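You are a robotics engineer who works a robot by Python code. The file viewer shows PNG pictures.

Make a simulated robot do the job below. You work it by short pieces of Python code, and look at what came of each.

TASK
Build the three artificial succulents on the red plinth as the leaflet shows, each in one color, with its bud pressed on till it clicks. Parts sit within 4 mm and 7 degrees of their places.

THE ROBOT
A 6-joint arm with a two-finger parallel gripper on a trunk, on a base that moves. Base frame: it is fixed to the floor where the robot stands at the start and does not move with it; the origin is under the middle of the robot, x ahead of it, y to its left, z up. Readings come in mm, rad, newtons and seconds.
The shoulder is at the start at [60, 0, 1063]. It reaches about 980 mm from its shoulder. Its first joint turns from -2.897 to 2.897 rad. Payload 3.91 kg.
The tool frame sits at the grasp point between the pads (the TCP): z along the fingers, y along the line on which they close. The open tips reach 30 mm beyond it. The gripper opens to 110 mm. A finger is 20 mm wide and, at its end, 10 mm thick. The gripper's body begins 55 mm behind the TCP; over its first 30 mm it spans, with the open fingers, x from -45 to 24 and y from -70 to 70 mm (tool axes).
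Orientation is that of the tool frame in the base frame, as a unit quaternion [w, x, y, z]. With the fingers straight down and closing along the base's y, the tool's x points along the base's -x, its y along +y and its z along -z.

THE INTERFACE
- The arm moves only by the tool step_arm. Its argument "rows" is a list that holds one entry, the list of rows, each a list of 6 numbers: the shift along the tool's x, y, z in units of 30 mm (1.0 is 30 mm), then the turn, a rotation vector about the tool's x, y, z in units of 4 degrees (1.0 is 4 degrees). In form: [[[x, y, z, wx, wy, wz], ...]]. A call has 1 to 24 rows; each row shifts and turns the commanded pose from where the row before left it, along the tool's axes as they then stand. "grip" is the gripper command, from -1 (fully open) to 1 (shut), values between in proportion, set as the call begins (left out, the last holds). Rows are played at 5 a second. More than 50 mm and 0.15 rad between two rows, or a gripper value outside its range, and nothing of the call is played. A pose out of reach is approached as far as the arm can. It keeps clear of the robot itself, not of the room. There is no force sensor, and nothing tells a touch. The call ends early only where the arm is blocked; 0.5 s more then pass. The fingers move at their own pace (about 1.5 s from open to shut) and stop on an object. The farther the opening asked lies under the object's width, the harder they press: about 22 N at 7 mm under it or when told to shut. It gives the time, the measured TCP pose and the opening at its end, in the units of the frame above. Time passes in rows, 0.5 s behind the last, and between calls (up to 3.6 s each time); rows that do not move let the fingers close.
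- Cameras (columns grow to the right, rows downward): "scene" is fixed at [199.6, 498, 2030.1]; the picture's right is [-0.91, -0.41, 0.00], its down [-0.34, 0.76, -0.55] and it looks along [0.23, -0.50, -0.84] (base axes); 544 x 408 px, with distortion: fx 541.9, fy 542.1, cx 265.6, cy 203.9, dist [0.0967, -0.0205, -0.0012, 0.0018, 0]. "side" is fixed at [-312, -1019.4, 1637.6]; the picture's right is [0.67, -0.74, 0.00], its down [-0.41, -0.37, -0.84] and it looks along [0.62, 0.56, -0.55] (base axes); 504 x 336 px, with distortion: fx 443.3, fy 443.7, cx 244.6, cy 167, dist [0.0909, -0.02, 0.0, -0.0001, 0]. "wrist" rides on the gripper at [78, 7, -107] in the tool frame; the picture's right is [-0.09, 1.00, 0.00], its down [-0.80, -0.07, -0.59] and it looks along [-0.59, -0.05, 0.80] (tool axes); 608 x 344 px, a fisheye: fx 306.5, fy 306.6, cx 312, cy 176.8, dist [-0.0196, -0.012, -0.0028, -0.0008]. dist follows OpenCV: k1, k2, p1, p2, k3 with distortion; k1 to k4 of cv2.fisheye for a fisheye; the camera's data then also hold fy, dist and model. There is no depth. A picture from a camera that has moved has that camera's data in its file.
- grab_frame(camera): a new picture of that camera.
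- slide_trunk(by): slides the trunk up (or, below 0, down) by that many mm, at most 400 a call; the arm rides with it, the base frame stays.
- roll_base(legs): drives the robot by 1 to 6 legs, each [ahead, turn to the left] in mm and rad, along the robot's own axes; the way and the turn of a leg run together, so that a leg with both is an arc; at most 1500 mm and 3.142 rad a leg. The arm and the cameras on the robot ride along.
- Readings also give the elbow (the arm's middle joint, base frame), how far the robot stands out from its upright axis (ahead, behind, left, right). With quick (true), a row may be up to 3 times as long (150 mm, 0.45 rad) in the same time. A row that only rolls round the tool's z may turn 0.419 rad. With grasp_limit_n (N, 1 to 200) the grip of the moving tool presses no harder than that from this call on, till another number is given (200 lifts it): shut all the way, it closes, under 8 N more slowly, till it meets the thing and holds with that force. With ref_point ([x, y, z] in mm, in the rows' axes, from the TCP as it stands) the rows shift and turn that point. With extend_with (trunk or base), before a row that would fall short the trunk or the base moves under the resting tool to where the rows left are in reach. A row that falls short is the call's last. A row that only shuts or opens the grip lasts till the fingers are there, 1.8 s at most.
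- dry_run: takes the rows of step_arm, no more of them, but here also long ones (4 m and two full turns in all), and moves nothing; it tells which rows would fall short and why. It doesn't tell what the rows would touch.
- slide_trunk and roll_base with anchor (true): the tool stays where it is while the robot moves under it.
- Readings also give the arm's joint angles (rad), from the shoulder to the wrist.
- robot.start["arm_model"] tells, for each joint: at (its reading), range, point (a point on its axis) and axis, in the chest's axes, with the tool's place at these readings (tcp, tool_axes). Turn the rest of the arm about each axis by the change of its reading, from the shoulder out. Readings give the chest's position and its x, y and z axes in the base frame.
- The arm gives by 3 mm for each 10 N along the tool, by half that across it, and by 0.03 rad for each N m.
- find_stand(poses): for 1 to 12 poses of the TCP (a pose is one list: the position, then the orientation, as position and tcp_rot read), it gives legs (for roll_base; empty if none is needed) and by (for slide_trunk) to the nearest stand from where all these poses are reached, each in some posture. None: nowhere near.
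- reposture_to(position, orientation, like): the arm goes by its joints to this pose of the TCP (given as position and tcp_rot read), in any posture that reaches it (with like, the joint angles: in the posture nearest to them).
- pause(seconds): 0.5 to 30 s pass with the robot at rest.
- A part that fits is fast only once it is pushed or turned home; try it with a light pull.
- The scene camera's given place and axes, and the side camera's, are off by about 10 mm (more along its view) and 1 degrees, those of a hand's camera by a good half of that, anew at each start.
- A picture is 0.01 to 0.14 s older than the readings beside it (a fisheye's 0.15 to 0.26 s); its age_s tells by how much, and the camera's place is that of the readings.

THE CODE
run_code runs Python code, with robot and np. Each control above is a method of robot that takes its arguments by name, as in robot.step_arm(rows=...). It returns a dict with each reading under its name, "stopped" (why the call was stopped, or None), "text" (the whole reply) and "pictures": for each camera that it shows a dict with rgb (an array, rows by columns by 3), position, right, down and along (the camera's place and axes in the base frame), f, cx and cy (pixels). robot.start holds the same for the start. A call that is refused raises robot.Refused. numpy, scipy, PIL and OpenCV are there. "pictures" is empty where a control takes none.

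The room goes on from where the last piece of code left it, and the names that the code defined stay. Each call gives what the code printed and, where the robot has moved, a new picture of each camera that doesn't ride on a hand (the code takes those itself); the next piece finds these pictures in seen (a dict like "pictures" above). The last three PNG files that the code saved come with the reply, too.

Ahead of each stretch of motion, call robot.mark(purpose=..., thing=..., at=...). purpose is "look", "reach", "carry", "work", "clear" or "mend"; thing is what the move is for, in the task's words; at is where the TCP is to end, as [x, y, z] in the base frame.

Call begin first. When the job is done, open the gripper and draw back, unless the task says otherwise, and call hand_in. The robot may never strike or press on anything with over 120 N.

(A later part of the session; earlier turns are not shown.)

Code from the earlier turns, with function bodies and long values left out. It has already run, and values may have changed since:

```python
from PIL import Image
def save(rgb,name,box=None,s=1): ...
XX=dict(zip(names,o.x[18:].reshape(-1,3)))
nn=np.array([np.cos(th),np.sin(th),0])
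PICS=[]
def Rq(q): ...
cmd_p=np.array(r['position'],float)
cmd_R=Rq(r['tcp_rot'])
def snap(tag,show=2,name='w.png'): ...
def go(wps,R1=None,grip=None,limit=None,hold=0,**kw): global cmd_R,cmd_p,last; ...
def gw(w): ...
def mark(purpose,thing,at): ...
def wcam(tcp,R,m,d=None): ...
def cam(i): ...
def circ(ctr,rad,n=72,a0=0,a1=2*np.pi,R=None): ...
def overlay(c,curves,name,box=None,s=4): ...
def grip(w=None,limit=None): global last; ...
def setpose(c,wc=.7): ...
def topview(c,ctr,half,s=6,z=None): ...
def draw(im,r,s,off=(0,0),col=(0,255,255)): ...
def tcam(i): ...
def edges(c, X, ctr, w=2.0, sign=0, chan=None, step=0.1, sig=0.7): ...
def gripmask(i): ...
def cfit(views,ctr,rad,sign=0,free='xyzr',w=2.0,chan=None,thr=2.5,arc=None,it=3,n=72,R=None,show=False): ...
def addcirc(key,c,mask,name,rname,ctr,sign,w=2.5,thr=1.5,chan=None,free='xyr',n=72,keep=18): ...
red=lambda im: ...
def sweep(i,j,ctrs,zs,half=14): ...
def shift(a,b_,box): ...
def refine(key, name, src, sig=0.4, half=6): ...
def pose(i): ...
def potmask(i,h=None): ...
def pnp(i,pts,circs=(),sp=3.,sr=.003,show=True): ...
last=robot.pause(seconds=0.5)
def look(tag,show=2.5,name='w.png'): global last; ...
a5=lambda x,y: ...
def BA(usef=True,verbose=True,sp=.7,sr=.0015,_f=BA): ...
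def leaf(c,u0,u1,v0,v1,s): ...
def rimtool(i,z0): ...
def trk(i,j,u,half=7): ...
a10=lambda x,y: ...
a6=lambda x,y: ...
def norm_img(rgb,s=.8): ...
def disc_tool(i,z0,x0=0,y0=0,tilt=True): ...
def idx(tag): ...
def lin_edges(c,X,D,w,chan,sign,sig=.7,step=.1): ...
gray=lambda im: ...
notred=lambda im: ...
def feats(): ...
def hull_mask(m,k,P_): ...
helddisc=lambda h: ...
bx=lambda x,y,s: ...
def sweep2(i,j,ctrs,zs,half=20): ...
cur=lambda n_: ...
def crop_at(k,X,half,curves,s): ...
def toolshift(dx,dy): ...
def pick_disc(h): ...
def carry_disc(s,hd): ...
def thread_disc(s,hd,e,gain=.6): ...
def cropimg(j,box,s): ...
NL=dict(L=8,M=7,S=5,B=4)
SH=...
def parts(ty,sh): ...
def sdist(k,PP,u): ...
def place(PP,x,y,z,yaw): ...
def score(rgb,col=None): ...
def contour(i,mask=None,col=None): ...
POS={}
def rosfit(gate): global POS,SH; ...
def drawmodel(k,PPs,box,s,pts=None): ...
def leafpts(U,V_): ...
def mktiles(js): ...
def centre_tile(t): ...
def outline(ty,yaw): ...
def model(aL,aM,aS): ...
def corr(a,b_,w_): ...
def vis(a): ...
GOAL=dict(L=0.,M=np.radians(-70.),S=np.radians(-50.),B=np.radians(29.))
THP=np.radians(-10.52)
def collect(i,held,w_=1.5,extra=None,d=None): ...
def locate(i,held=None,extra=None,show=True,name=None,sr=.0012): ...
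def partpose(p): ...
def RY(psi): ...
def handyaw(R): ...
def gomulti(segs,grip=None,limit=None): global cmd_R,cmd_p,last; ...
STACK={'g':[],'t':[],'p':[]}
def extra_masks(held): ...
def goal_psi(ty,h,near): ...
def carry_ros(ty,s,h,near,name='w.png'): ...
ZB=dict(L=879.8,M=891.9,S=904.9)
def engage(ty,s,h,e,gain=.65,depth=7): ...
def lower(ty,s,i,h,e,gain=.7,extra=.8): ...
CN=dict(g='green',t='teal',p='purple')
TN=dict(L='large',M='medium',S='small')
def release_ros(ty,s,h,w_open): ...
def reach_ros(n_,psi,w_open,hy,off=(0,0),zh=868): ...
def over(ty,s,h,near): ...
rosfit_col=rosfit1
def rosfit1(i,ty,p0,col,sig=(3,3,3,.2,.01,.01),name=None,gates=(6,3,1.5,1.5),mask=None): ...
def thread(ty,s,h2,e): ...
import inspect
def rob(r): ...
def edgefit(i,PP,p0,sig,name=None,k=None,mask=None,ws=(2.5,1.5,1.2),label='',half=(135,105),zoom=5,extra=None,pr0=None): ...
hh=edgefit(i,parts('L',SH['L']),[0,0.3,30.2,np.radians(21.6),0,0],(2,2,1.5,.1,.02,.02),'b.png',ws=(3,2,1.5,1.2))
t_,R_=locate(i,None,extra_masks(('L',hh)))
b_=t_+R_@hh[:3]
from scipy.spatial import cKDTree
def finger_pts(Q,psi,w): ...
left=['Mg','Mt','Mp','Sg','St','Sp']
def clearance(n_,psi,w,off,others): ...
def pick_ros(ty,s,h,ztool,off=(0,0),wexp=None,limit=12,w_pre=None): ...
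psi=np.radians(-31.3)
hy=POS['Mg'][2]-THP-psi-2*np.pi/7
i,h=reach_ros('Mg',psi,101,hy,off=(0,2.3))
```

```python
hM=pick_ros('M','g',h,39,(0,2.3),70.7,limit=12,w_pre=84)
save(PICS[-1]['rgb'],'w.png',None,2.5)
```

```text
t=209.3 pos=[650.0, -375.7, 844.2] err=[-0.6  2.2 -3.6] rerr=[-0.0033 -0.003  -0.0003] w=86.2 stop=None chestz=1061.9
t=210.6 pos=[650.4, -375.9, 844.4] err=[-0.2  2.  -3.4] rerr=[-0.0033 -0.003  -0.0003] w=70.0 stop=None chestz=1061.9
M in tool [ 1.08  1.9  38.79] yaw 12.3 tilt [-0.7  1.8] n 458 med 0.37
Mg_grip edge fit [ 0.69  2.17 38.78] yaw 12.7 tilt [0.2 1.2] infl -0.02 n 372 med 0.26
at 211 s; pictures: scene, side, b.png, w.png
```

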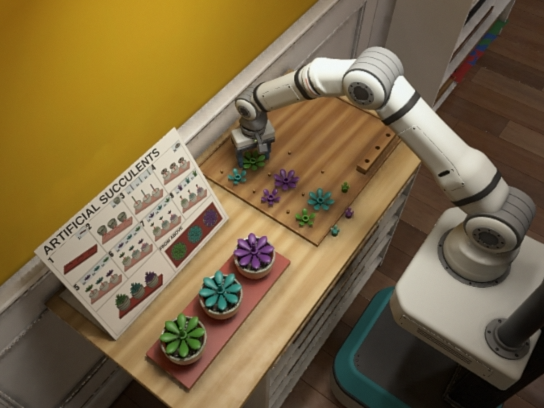

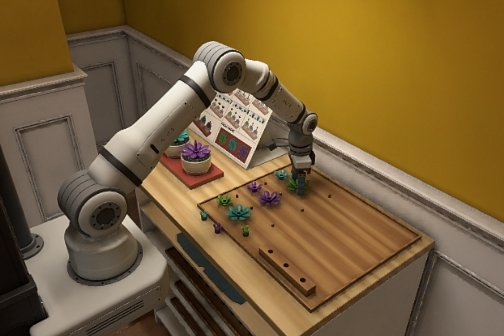

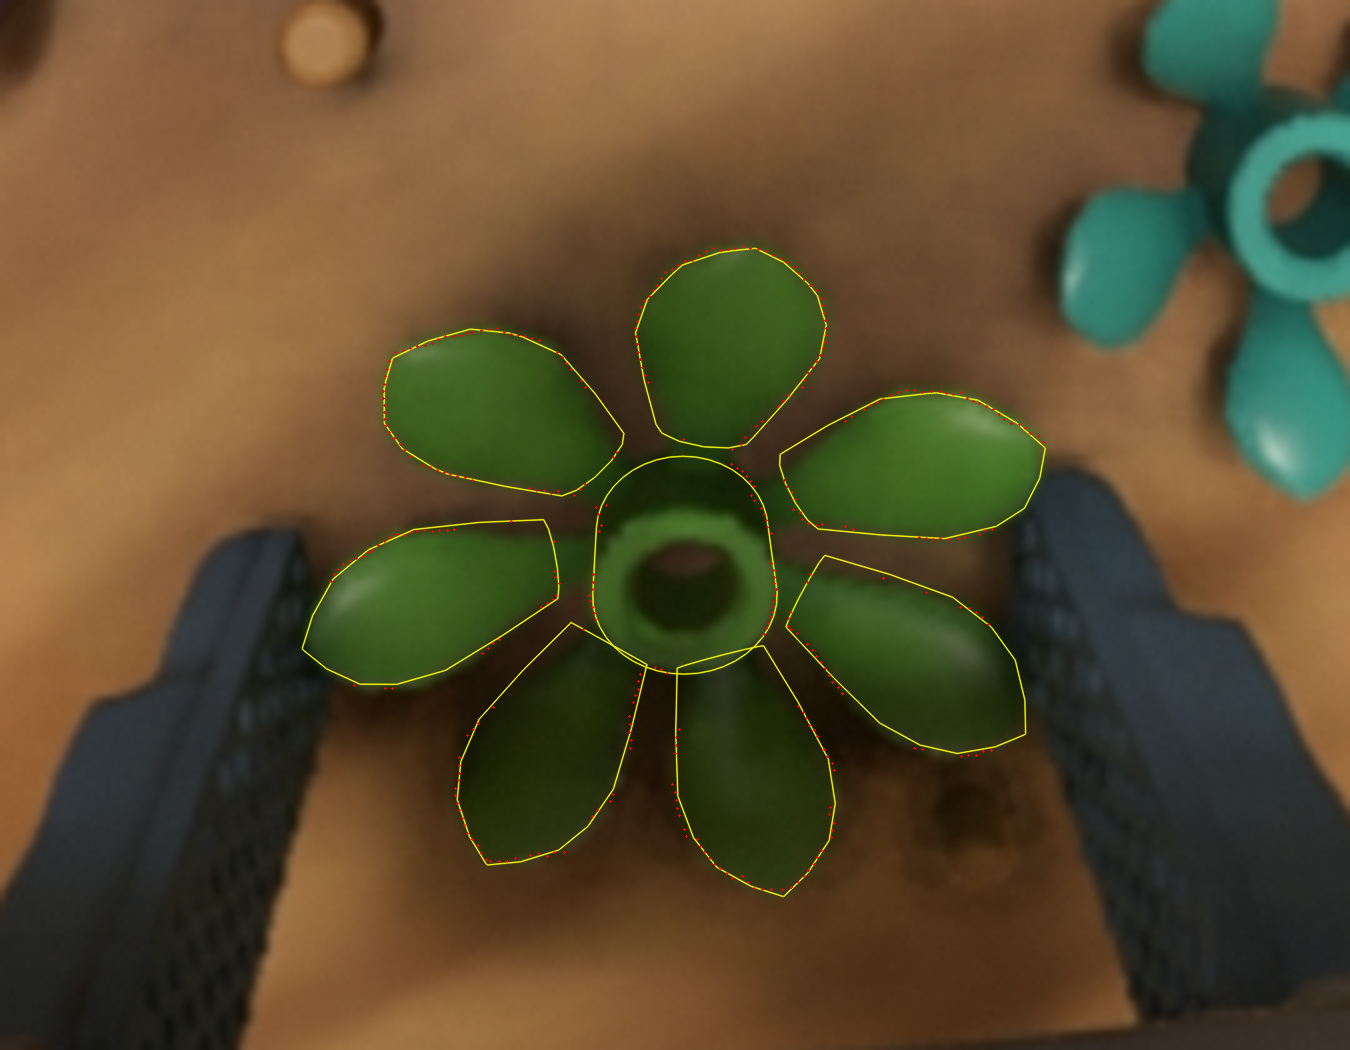

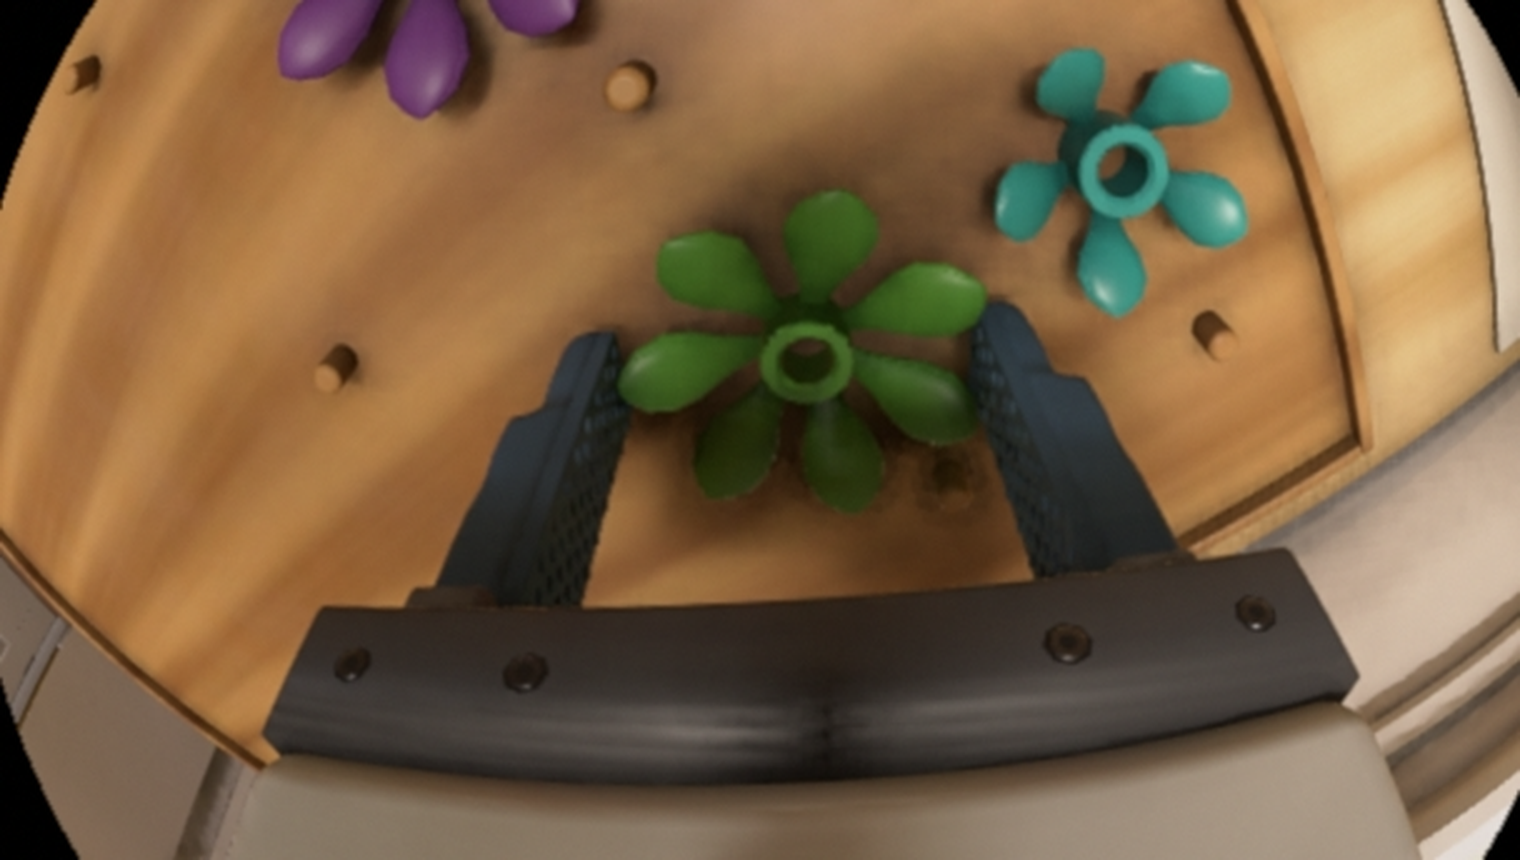

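```python
i=len(PICS)-1
def hubview(i,h,hh=(0,13),rr=(5.3,9),s=14,half=32,extra=[]):
    k=tcam(i); t,Rm=partpose(h); cs=[circ([0,0,z],r,60)@Rm.T+t for z in hh for r in rr]+extra
    return crop_at(k,np.array([t+Rm@[0,0,8]]),half,cs,s), crop_at(k,np.array([t+Rm@[0,0,8]]),half,[],s)
Image.fromarray(np.hstack(hubview(i,hM))).save('a.png')
# St in both pictures relative to Mg
for j,hh in((i-1,h),(i,hM)):
    k=cam(j); t_,R_=pose(j); g=R_.T@(np.r_[POS['St'][:2],803.3]-t_); g[2]=hh[2]
    q=rosfit1(j,'S',[g[0],g[1],g[2],POS['St'][2]-THP-handyaw(R_),0,0],'g',sig=(3,3,.5,.2,.005,.005),name='b.png')
    print((q-hh)[:3].round(2))
```

```text
S in tool [37.69 62.58 58.65] yaw 70.2 tilt [0.1 0.1] n 316 med 0.38
Mg_hover edge fit [37.79 62.6  58.65] yaw 70.3 tilt [-0.1  0.4] infl -0.02 n 244 med 0.3
[38.34 61.84 -0.57]
S in tool [37.98 63.57 38.43] yaw 70.2 tilt [0.2 0.2] n 340 med 0.38
Mg_grip edge fit [38.05 63.52 38.43] yaw 70.2 tilt [-0.2  0.6] infl 0.02 n 268 med 0.3
[37.36 61.35 -0.35]
at 211 s; pictures: a.png, b.png
```

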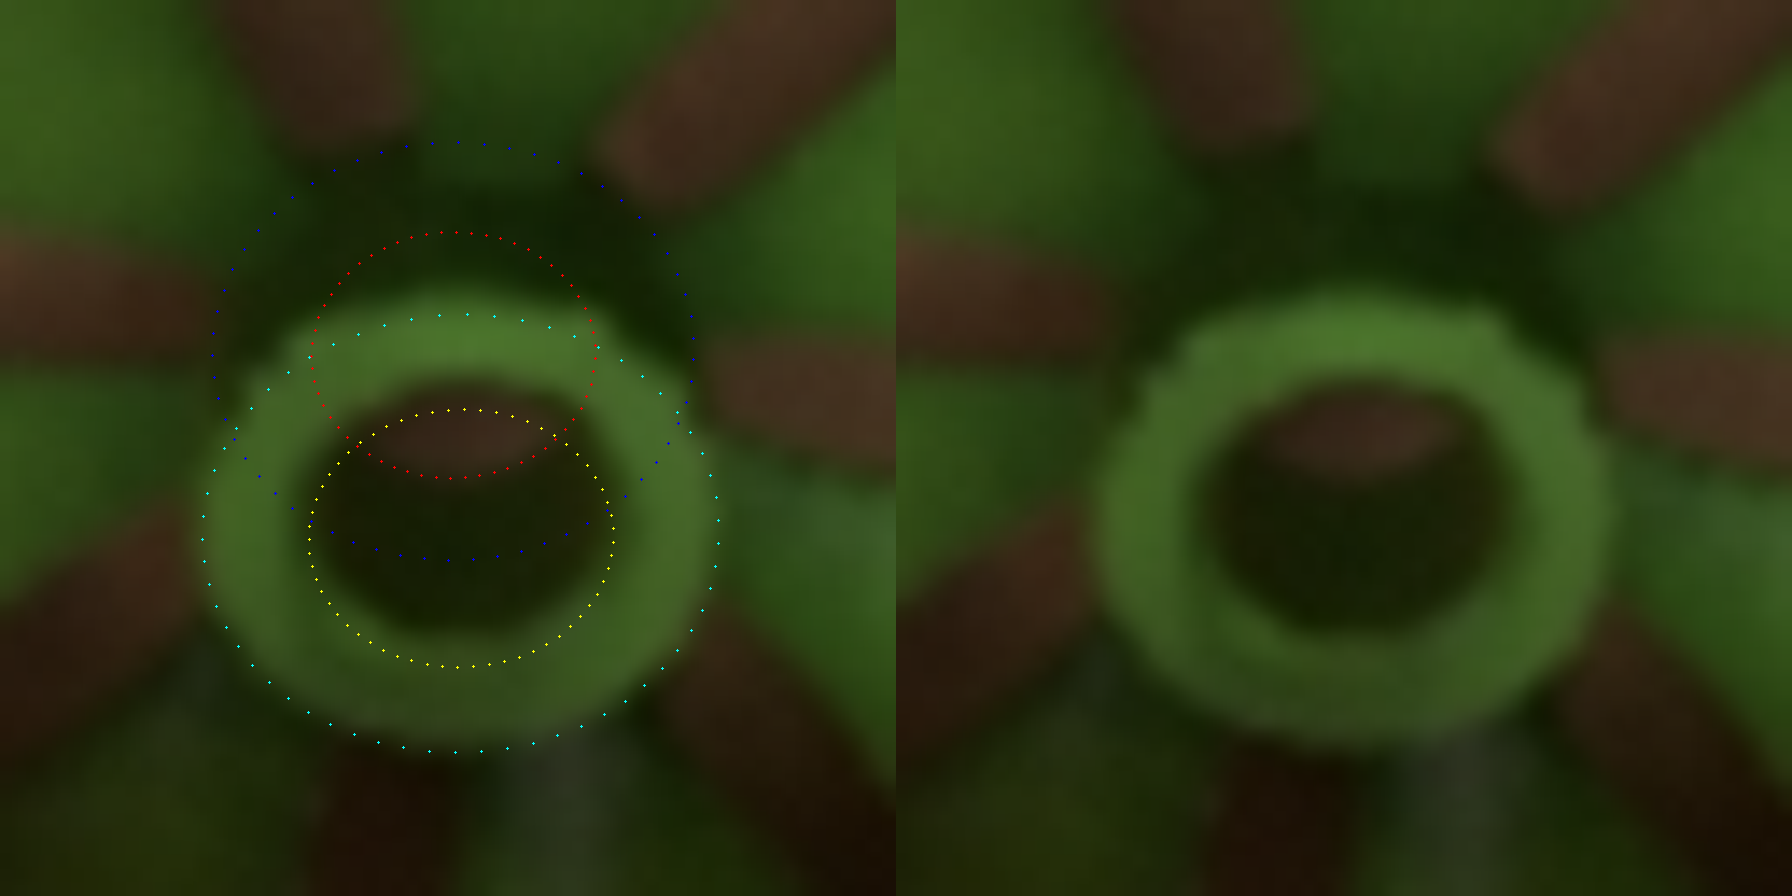

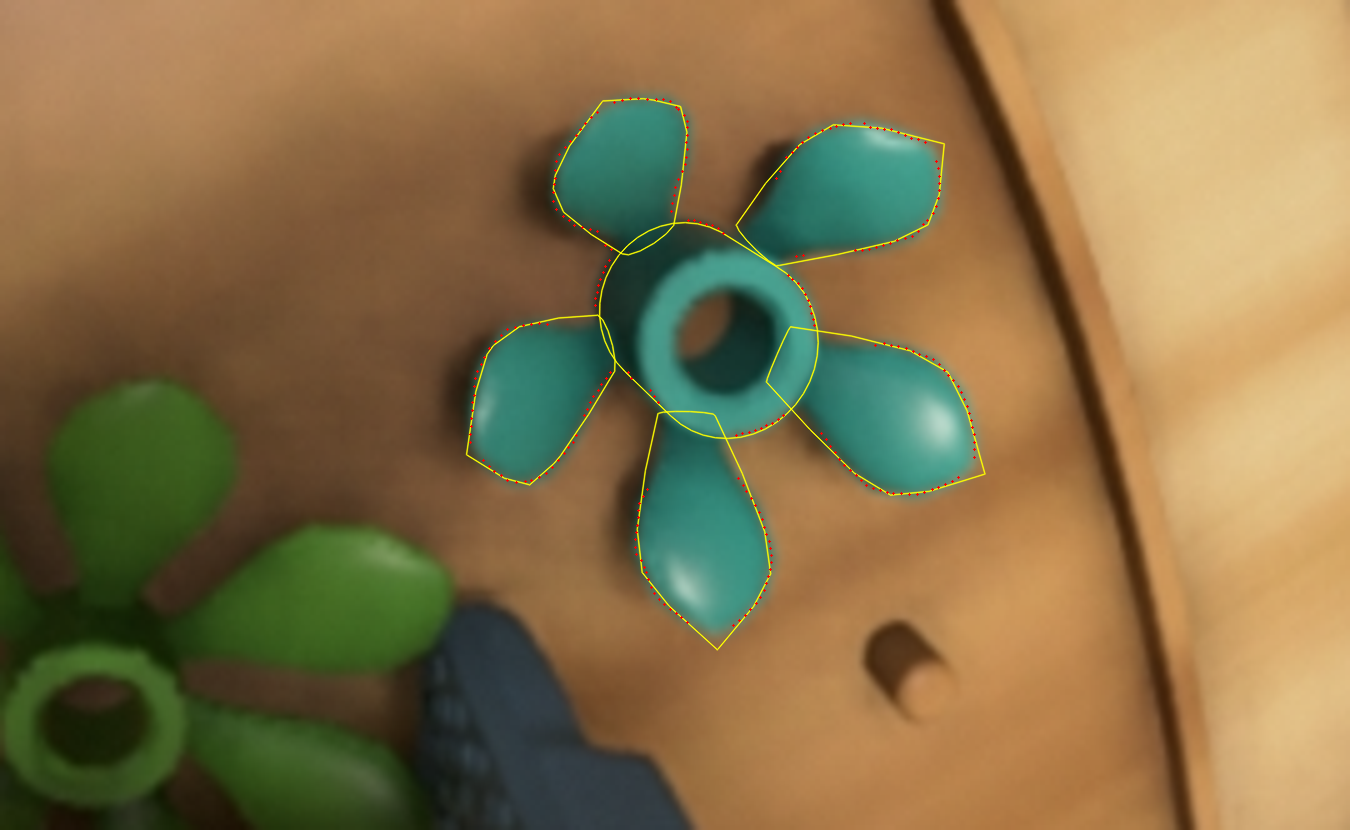

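```python
SH['M'][14]=12.; SH['S'][14]=12.5; ZB['M']=894.8
i,h2,e=over('M','g',hM,np.radians(-31))
```

```text
t=214.7 pos=[542.6, 180.8, 974.1] err=[-1.6  2.5 -3.6] rerr=[ 0.0007  0.0019 -0.0026] w=70.0 stop=None chestz=1061.9
psi -31.3
Mg_over edge fit [ 0.68  2.15 38.78] yaw 13.0 tilt [0.6 0.9] infl 0.06 n 390 med 0.29
Mg_over true [544.2  179.64 974.31] -cmd [ 0.04  1.3  -3.38] -read [ 1.4  -0.96  0.11] rot [-0.0018  0.0012 -0.0045] {'rimg': (18, 0.16), 'rimt': (20, -0.27), 'rimp': (30, 0.17), 'plBplC': (76, -0.08), 'plCplD': (20, 0.29), 'plDplA': (12, -0.37)}
to pin (tool) [-0.36  0.06  5.12]
at 215 s; pictures: scene, side, w.png, a.png
```

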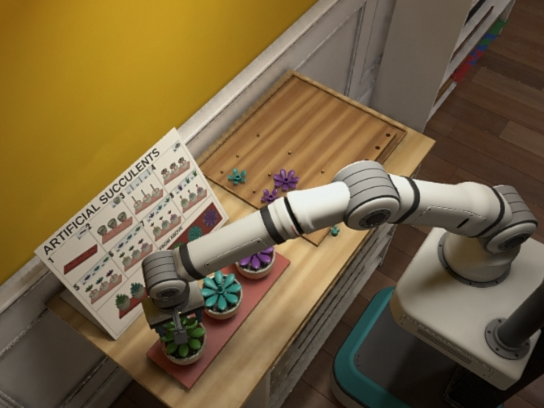

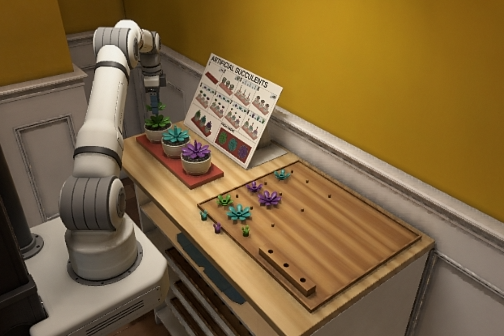

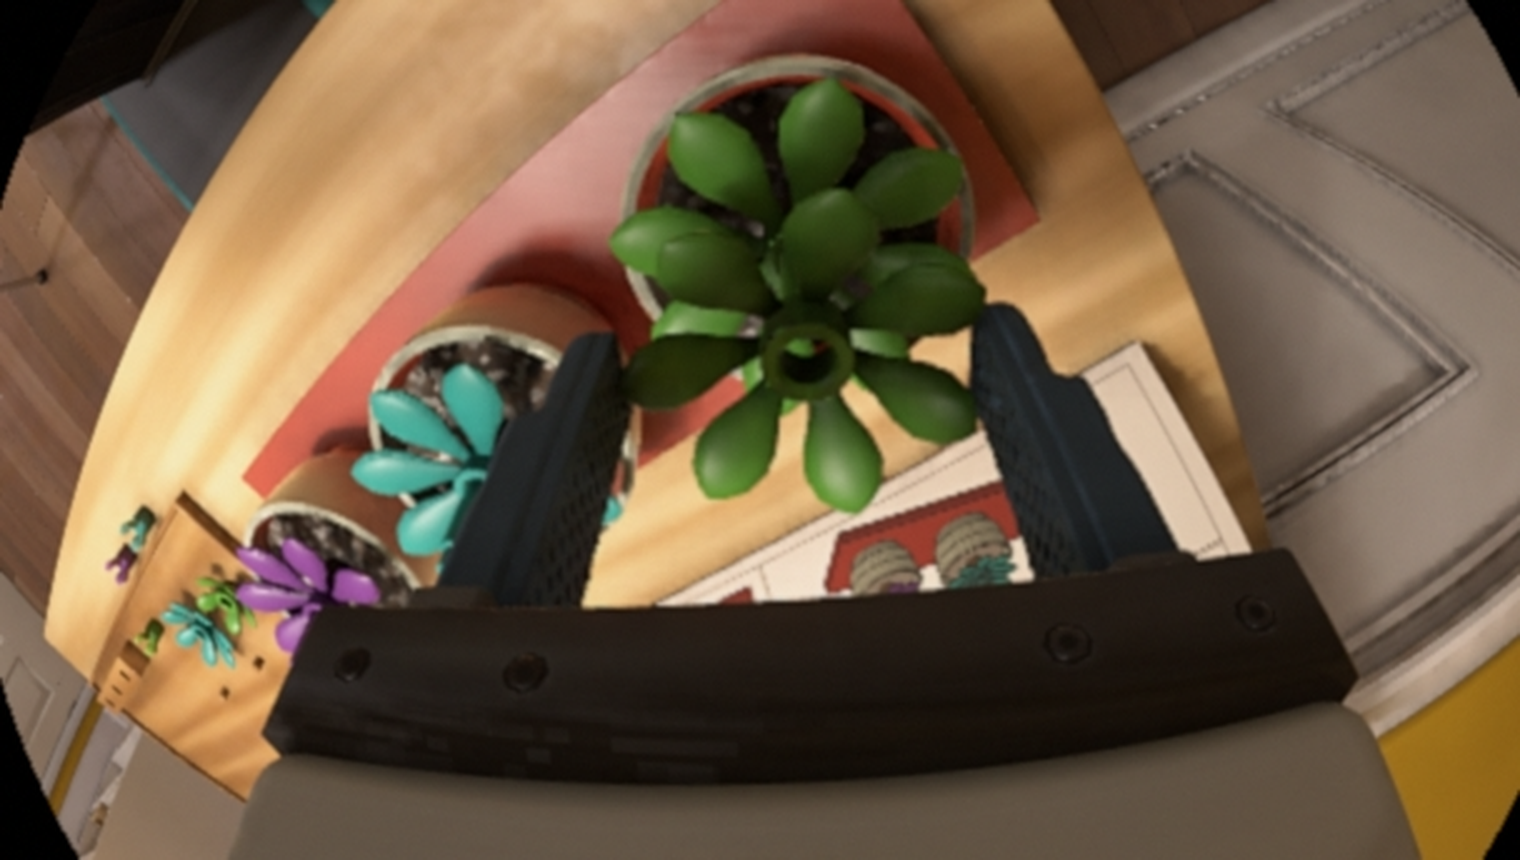

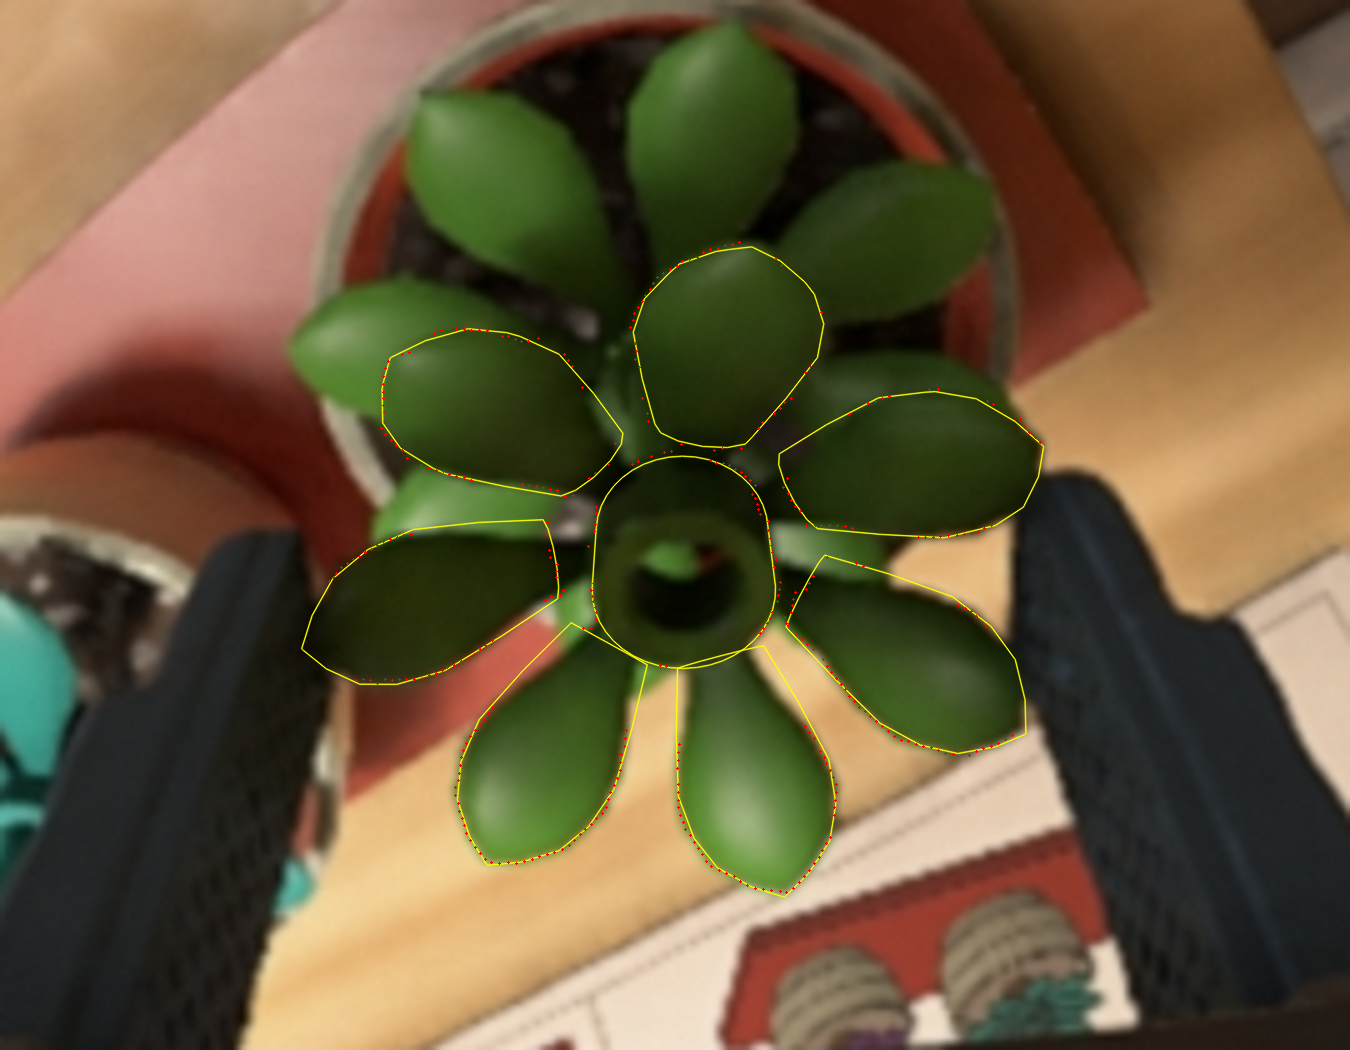

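```python
i,h4,b_,yaw=thread('M','g',h2,e)
```

```text
t=216.5 pos=[542.4, 179.7, 960.6] err=[-2.   1.5 -5. ] rerr=[-0.0012  0.0026 -0.0026] w=70.0 stop=None chestz=1061.9
Mg_on edge fit [ 0.66  2.19 38.78] yaw 12.8 tilt [0.3 0.5] infl 0.05 n 422 med 0.31
Mg_on true [545.06 180.05 961.05] -cmd [ 0.7   1.83 -4.51] -read [2.66 0.45 0.35] rot [-0.0016  0.0013 -0.0042] {'rimg': (21, -0.42), 'rimt': (21, -0.44), 'rimp': (28, 0.19), 'plBplC': (75, -0.08), 'plCplD': (22, 0.24), 'plDplA': (11, -0.29)}
to pin (tool) [ 0.02 -0.88 -8.13]
t=218.8 pos=[543.2, 180.3, 934.8] err=[-0.7  2.5 -2.5] rerr=[ 0.0007  0.0019 -0.0026] w=70.0 stop=None chestz=1062.3
Mg_down edge fit [ 0.66  2.05 38.77] yaw 12.6 tilt [-0.3  1. ] infl 0.26 n 400 med 0.29
Mg_down true [544.07 178.75 935.56] -cmd [ 0.12  0.99 -1.72] -read [ 0.87 -1.55  0.76] rot [-0.0003  0.0009 -0.0044] {'rimg': (12, 0.09), 'rimt': (18, -0.35), 'rimp': (22, 0.09), 'plBplC': (78, -0.08), 'plCplD': (21, 0.09), 'plDplA': (13, -0.43)}
base [544.92 180.7  896.79] off [-0.43 -0.62] yaw err -0.3
at 219 s; pictures: scene, side, w.png, a.png
```

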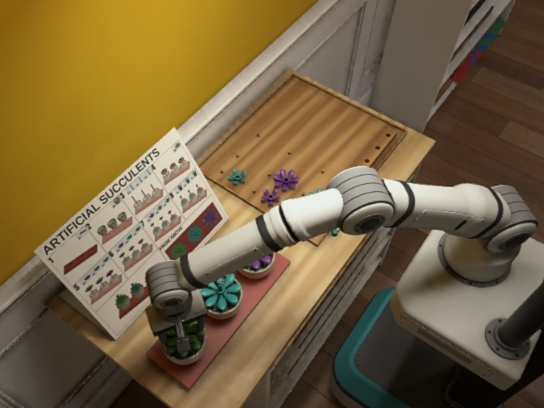

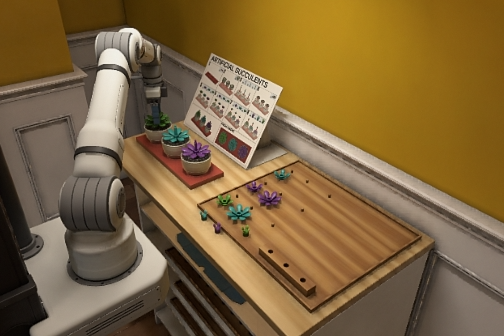

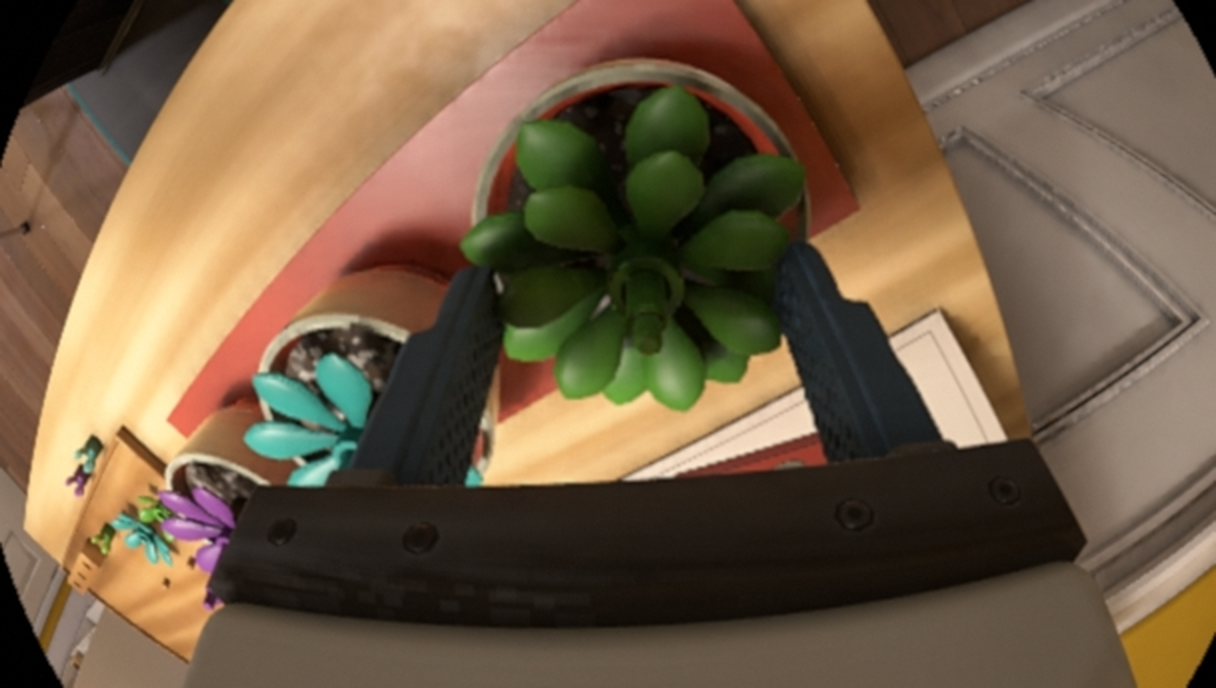

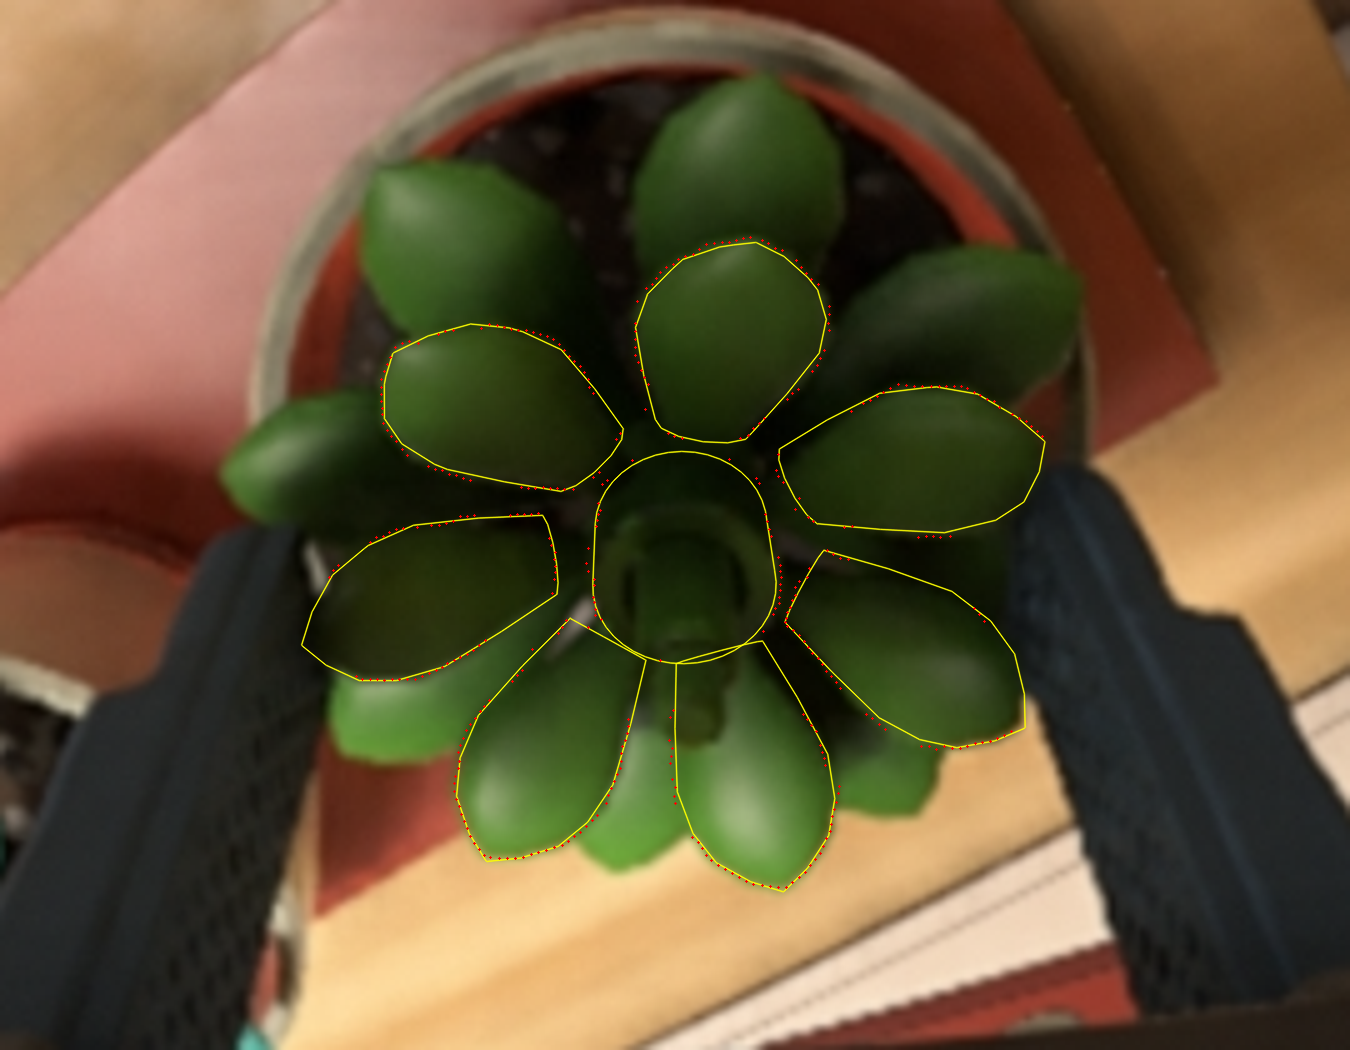

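```python
def release_ros(ty,s,h,w_open,zb):
    p=cmd_p.copy(); mark('clear',f'{TN[ty]} {CN[s]} rosette',[p[0],p[1],975])
    grip(w_open)
    i=look(f'{ty}{s}_rel',0)
    t_,R_=locate(i,None,extra_masks((ty,h))); g=h.copy(); g[2]=t_[2]-zb
    h2=edgefit(i,parts(ty,SH[ty]),g,(2,2,1,.1,.02,.02),'b.png',ws=(2.5,1.5,1.2),label=PICS[i]['tag'])
    t_,R_=locate(i,None,extra_masks((ty,h2)),show=False); b_=t_+R_@h2[:3]; yaw=handyaw(R_)+h2[3]; per=2*np.pi/NL[ty]
    print('released: base',b_.round(2),'off',(b_-XX['rim'+s])[:2].round(2),'yaw err',np.degrees((yaw-GOAL[ty]+per/2)%per-per/2).round(1))
    STACK[s].append((ty,zb,yaw+THP)); return b_
def release_ros(ty,s,h,w_open,zb):
    p=cmd_p.copy(); mark('clear',f'{TN[ty]} {CN[s]} rosette',[p[0],p[1],975])
    grip(w_open)
    c=snap(f'{ty}{s}_rel',0); setpose(c,.5); i=len(PICS)-1
    t_,R_=locate(i,None,extra_masks((ty,h))); g=h.copy(); g[2]=t_[2]-zb
    h2=edgefit(i,parts(ty,SH[ty]),g,(2,2,1,.1,.02,.02),'b.png',ws=(2.5,1.5,1.2),label=PICS[i]['tag'])
    t_,R_=locate(i,None,extra_masks((ty,h2)),show=False); b_=t_+R_@h2[:3]; yaw=handyaw(R_)+h2[3]; per=2*np.pi/NL[ty]
    print('released: base',b_.round(2),'off',(b_-XX['rim'+s])[:2].round(2),'yaw err',np.degrees((yaw-GOAL[ty]+per/2)%per-per/2).round(1))
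    STACK[s].append((ty,zb,yaw+THP)); return b_
for s in 'gtp': STACK[s][0]=('L',884.,STACK[s][0][2])
b_=release_ros('M','g',h4,84,896.7)
```

```text
t=220.1 pos=[542.8, 180.3, 931.3] err=[-1.1  2.5 -6. ] rerr=[ 0.0007  0.0019 -0.0026] w=84.1 stop=None chestz=1062.1
Mg_rel true [544.22 178.83 931.98] -cmd [ 0.27  1.06 -5.3 ] -read [ 1.42 -1.47  0.68] rot [-0.0003  0.0009 -0.0039] {'rimg': (11, 0.2), 'rimt': (15, -0.45), 'rimp': (23, 0.17), 'plBplC': (80, -0.01), 'plCplD': (19, 0.1), 'plDplA': (11, -0.42)}
Mg_rel edge fit [ 1.12  2.07 34.53] yaw 12.4 tilt [-0.2  1.3] infl 0.21 n 446 med 0.31
released: base [544.74 181.1  897.42] off [-0.61 -0.22] yaw err -0.5
at 220 s; pictures: scene, side, b.png
```

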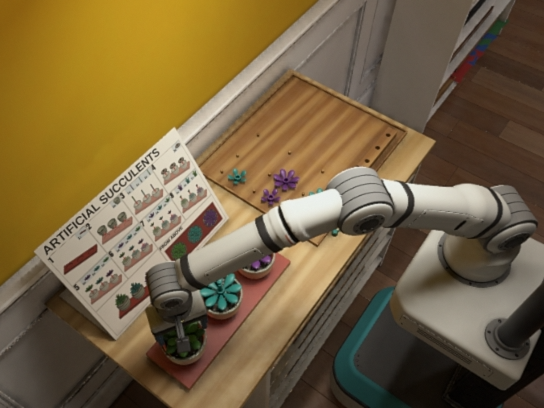

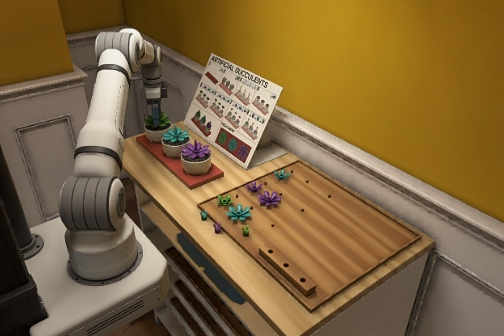

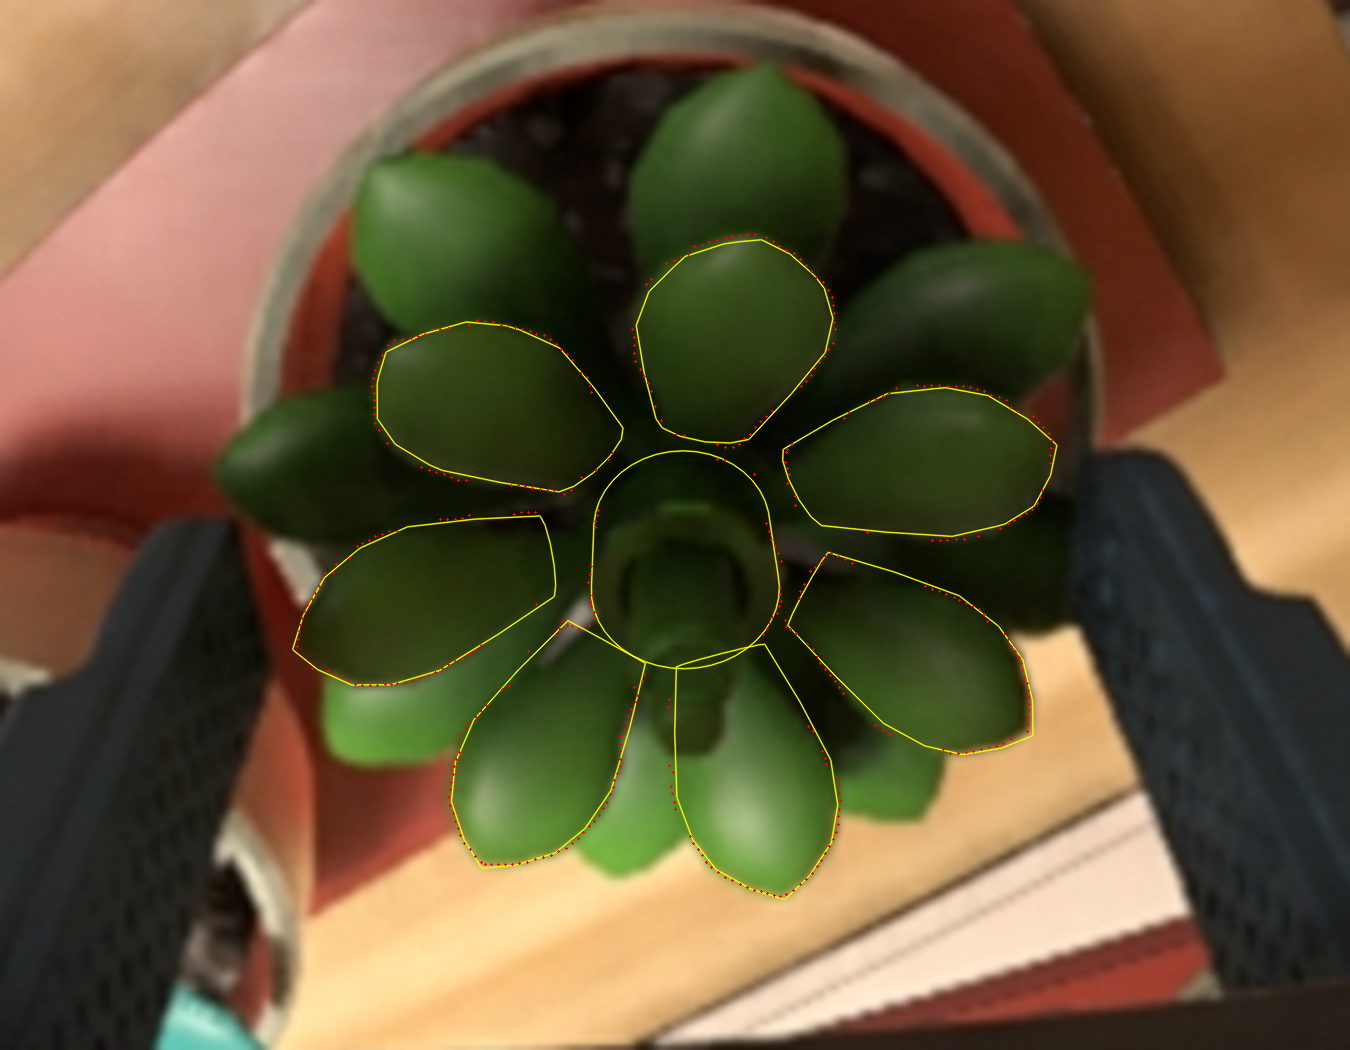

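```python
ZB['M']=896.6
psi=np.radians(-40.1); hy=POS['Mt'][2]-THP-psi-2*np.pi/7
print(np.degrees(hy))
i,h=reach_ros('Mt',psi,84,hy,off=(0,-2.3))
```

```text
38.597428222283746
t=224.0 pos=[428.2, -331.5, 862.5] err=[ 0.8 -0.  -5.5] rerr=[-0.0028  0.0035 -0.0035] w=84.1 stop=None chestz=1062.2
M in tool [-0.11 -4.42 57.6 ] yaw 38.6 tilt [0.4 0.6] n 502 med 0.41
Mt_hover edge fit [-0.29 -4.54 57.59] yaw 38.5 tilt [0.1 0.5] infl 0.08 n 432 med 0.28
at 225 s; pictures: scene, side, w.png, a.png
```

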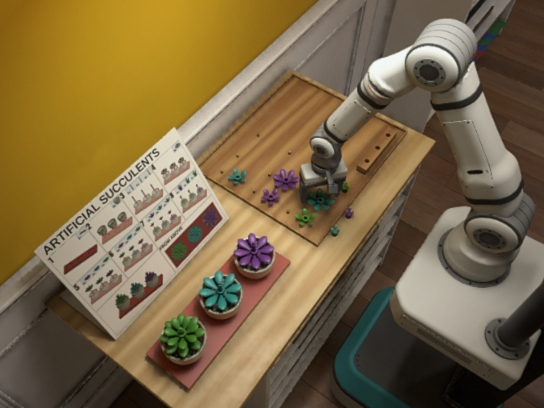

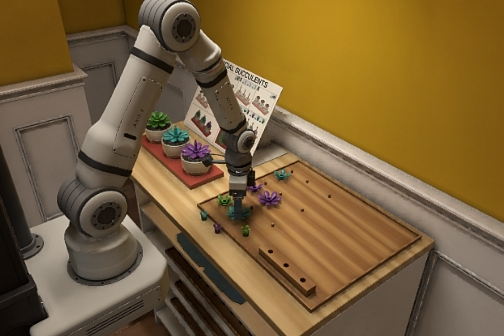

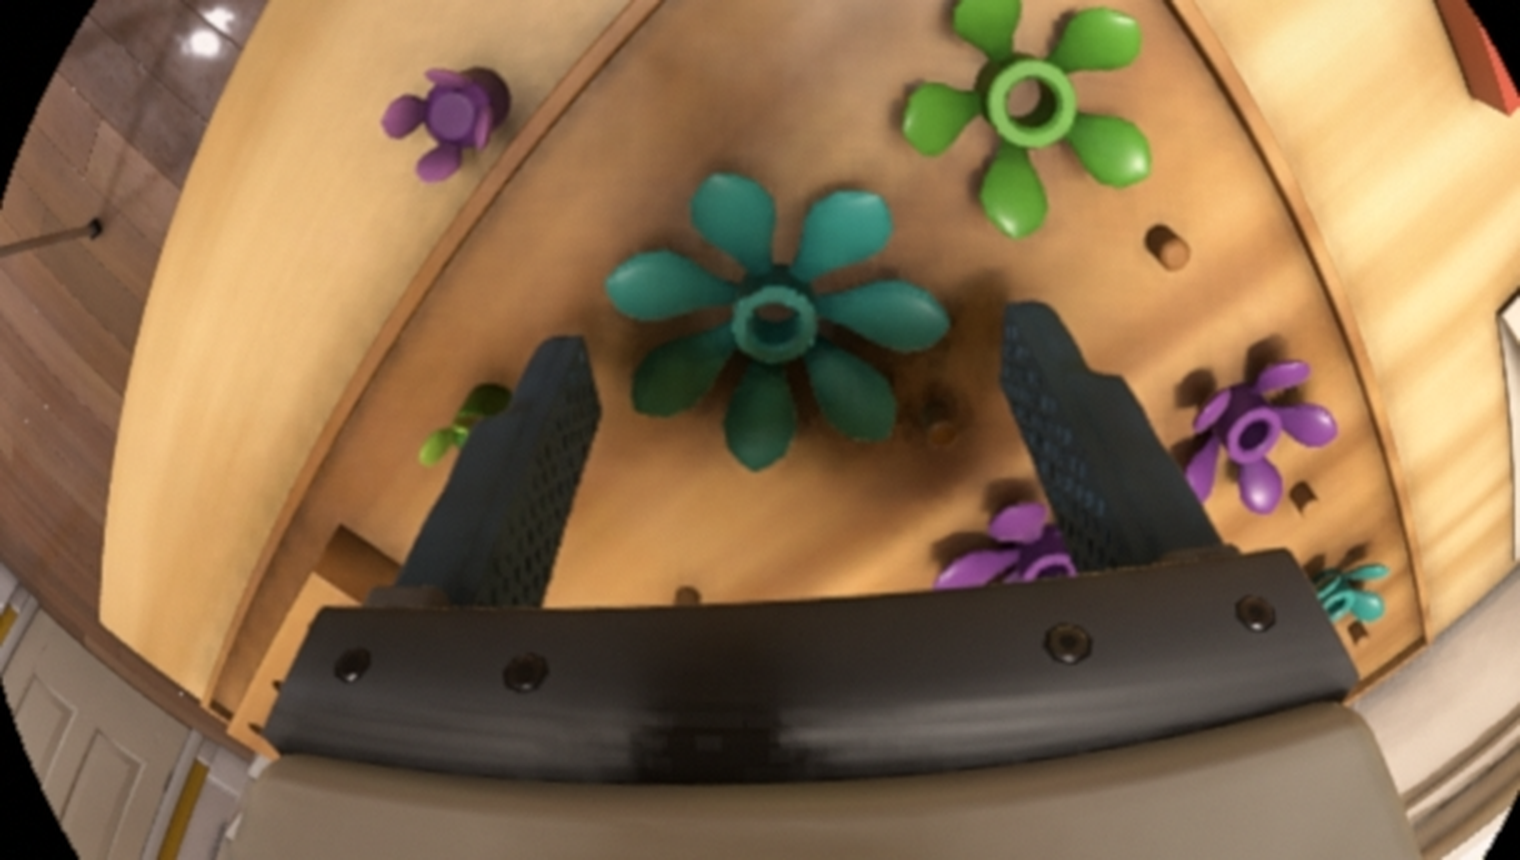

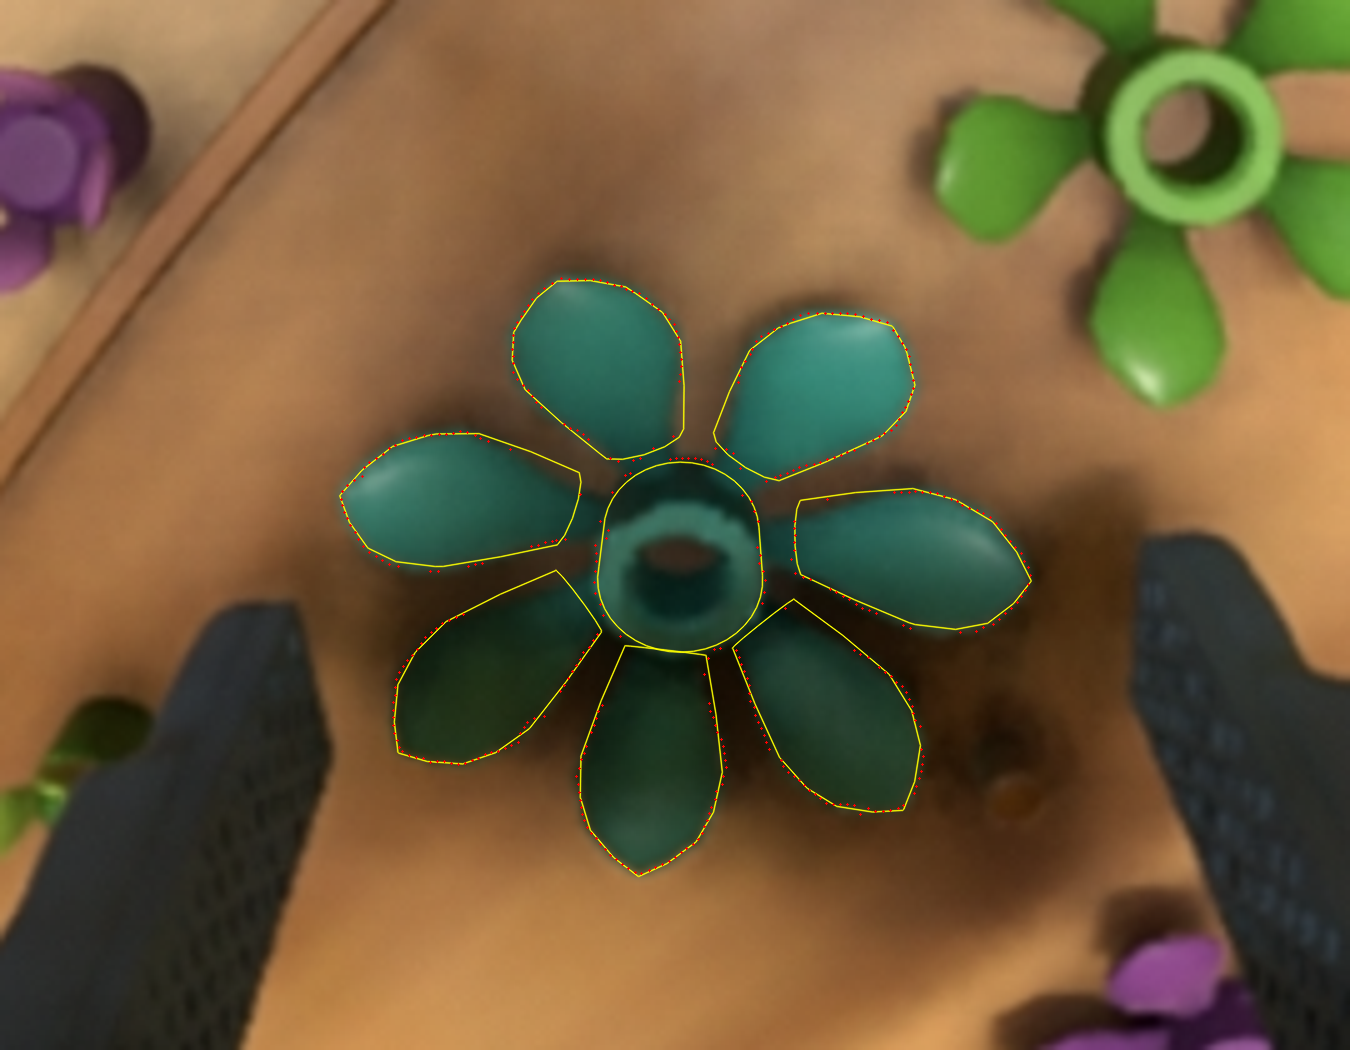

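```python
hM=pick_ros('M','t',h,39,(0,-2.3),70.3,limit=12)
assert np.abs(hM[4:]).max()<.05 and abs(hM[0])<2.5
i,h2,e=over('M','t',hM,np.radians(-5))
```

```text
t=225.7 pos=[425.6, -329.8, 844.4] err=[-0.6  3.  -5. ] rerr=[-0.0028  0.0035 -0.0035] w=84.1 stop=None chestz=1062.2
t=226.8 pos=[425.7, -330.1, 844.6] err=[-0.5  2.7 -4.8] rerr=[-0.0028  0.0035 -0.0035] w=71.0 stop=None chestz=1062.2
M in tool [-1.02 -1.97 39.43] yaw 38.6 tilt [0.5 1.2] n 457 med 0.42
Mt_grip edge fit [-1.29 -1.89 39.43] yaw 38.7 tilt [0.6 1.3] infl 0.26 n 415 med 0.29
t=230.0 pos=[518.4, 56.8, 974.4] err=[-2.   2.6 -3.9] rerr=[-0.      0.     -0.0031] w=71.0 stop=None chestz=1062.1
psi -5.9
Mt_over edge fit [-1.18 -2.02 39.43] yaw 38.8 tilt [0.4 1.3] infl 0.16 n 392 med 0.3
Mt_over true [519.05  56.71 975.05] -cmd [-1.37  2.51 -3.29] -read [0.65 0.31 0.35] rot [ 0.0003 -0.0012 -0.004 ] {'rimg': (41, -0.0), 'rimt': (31, -0.15), 'rimp': (32, -0.11), 'plAplB': (5, -0.0), 'plBplC': (46, 0.31), 'plCplD': (4, -0.31), 'plDplA': (11, 0.18)}
to pin (tool) [-2.1  -0.87  5.21]
at 231 s; pictures: scene, side, b.png, w.png, a.png
```

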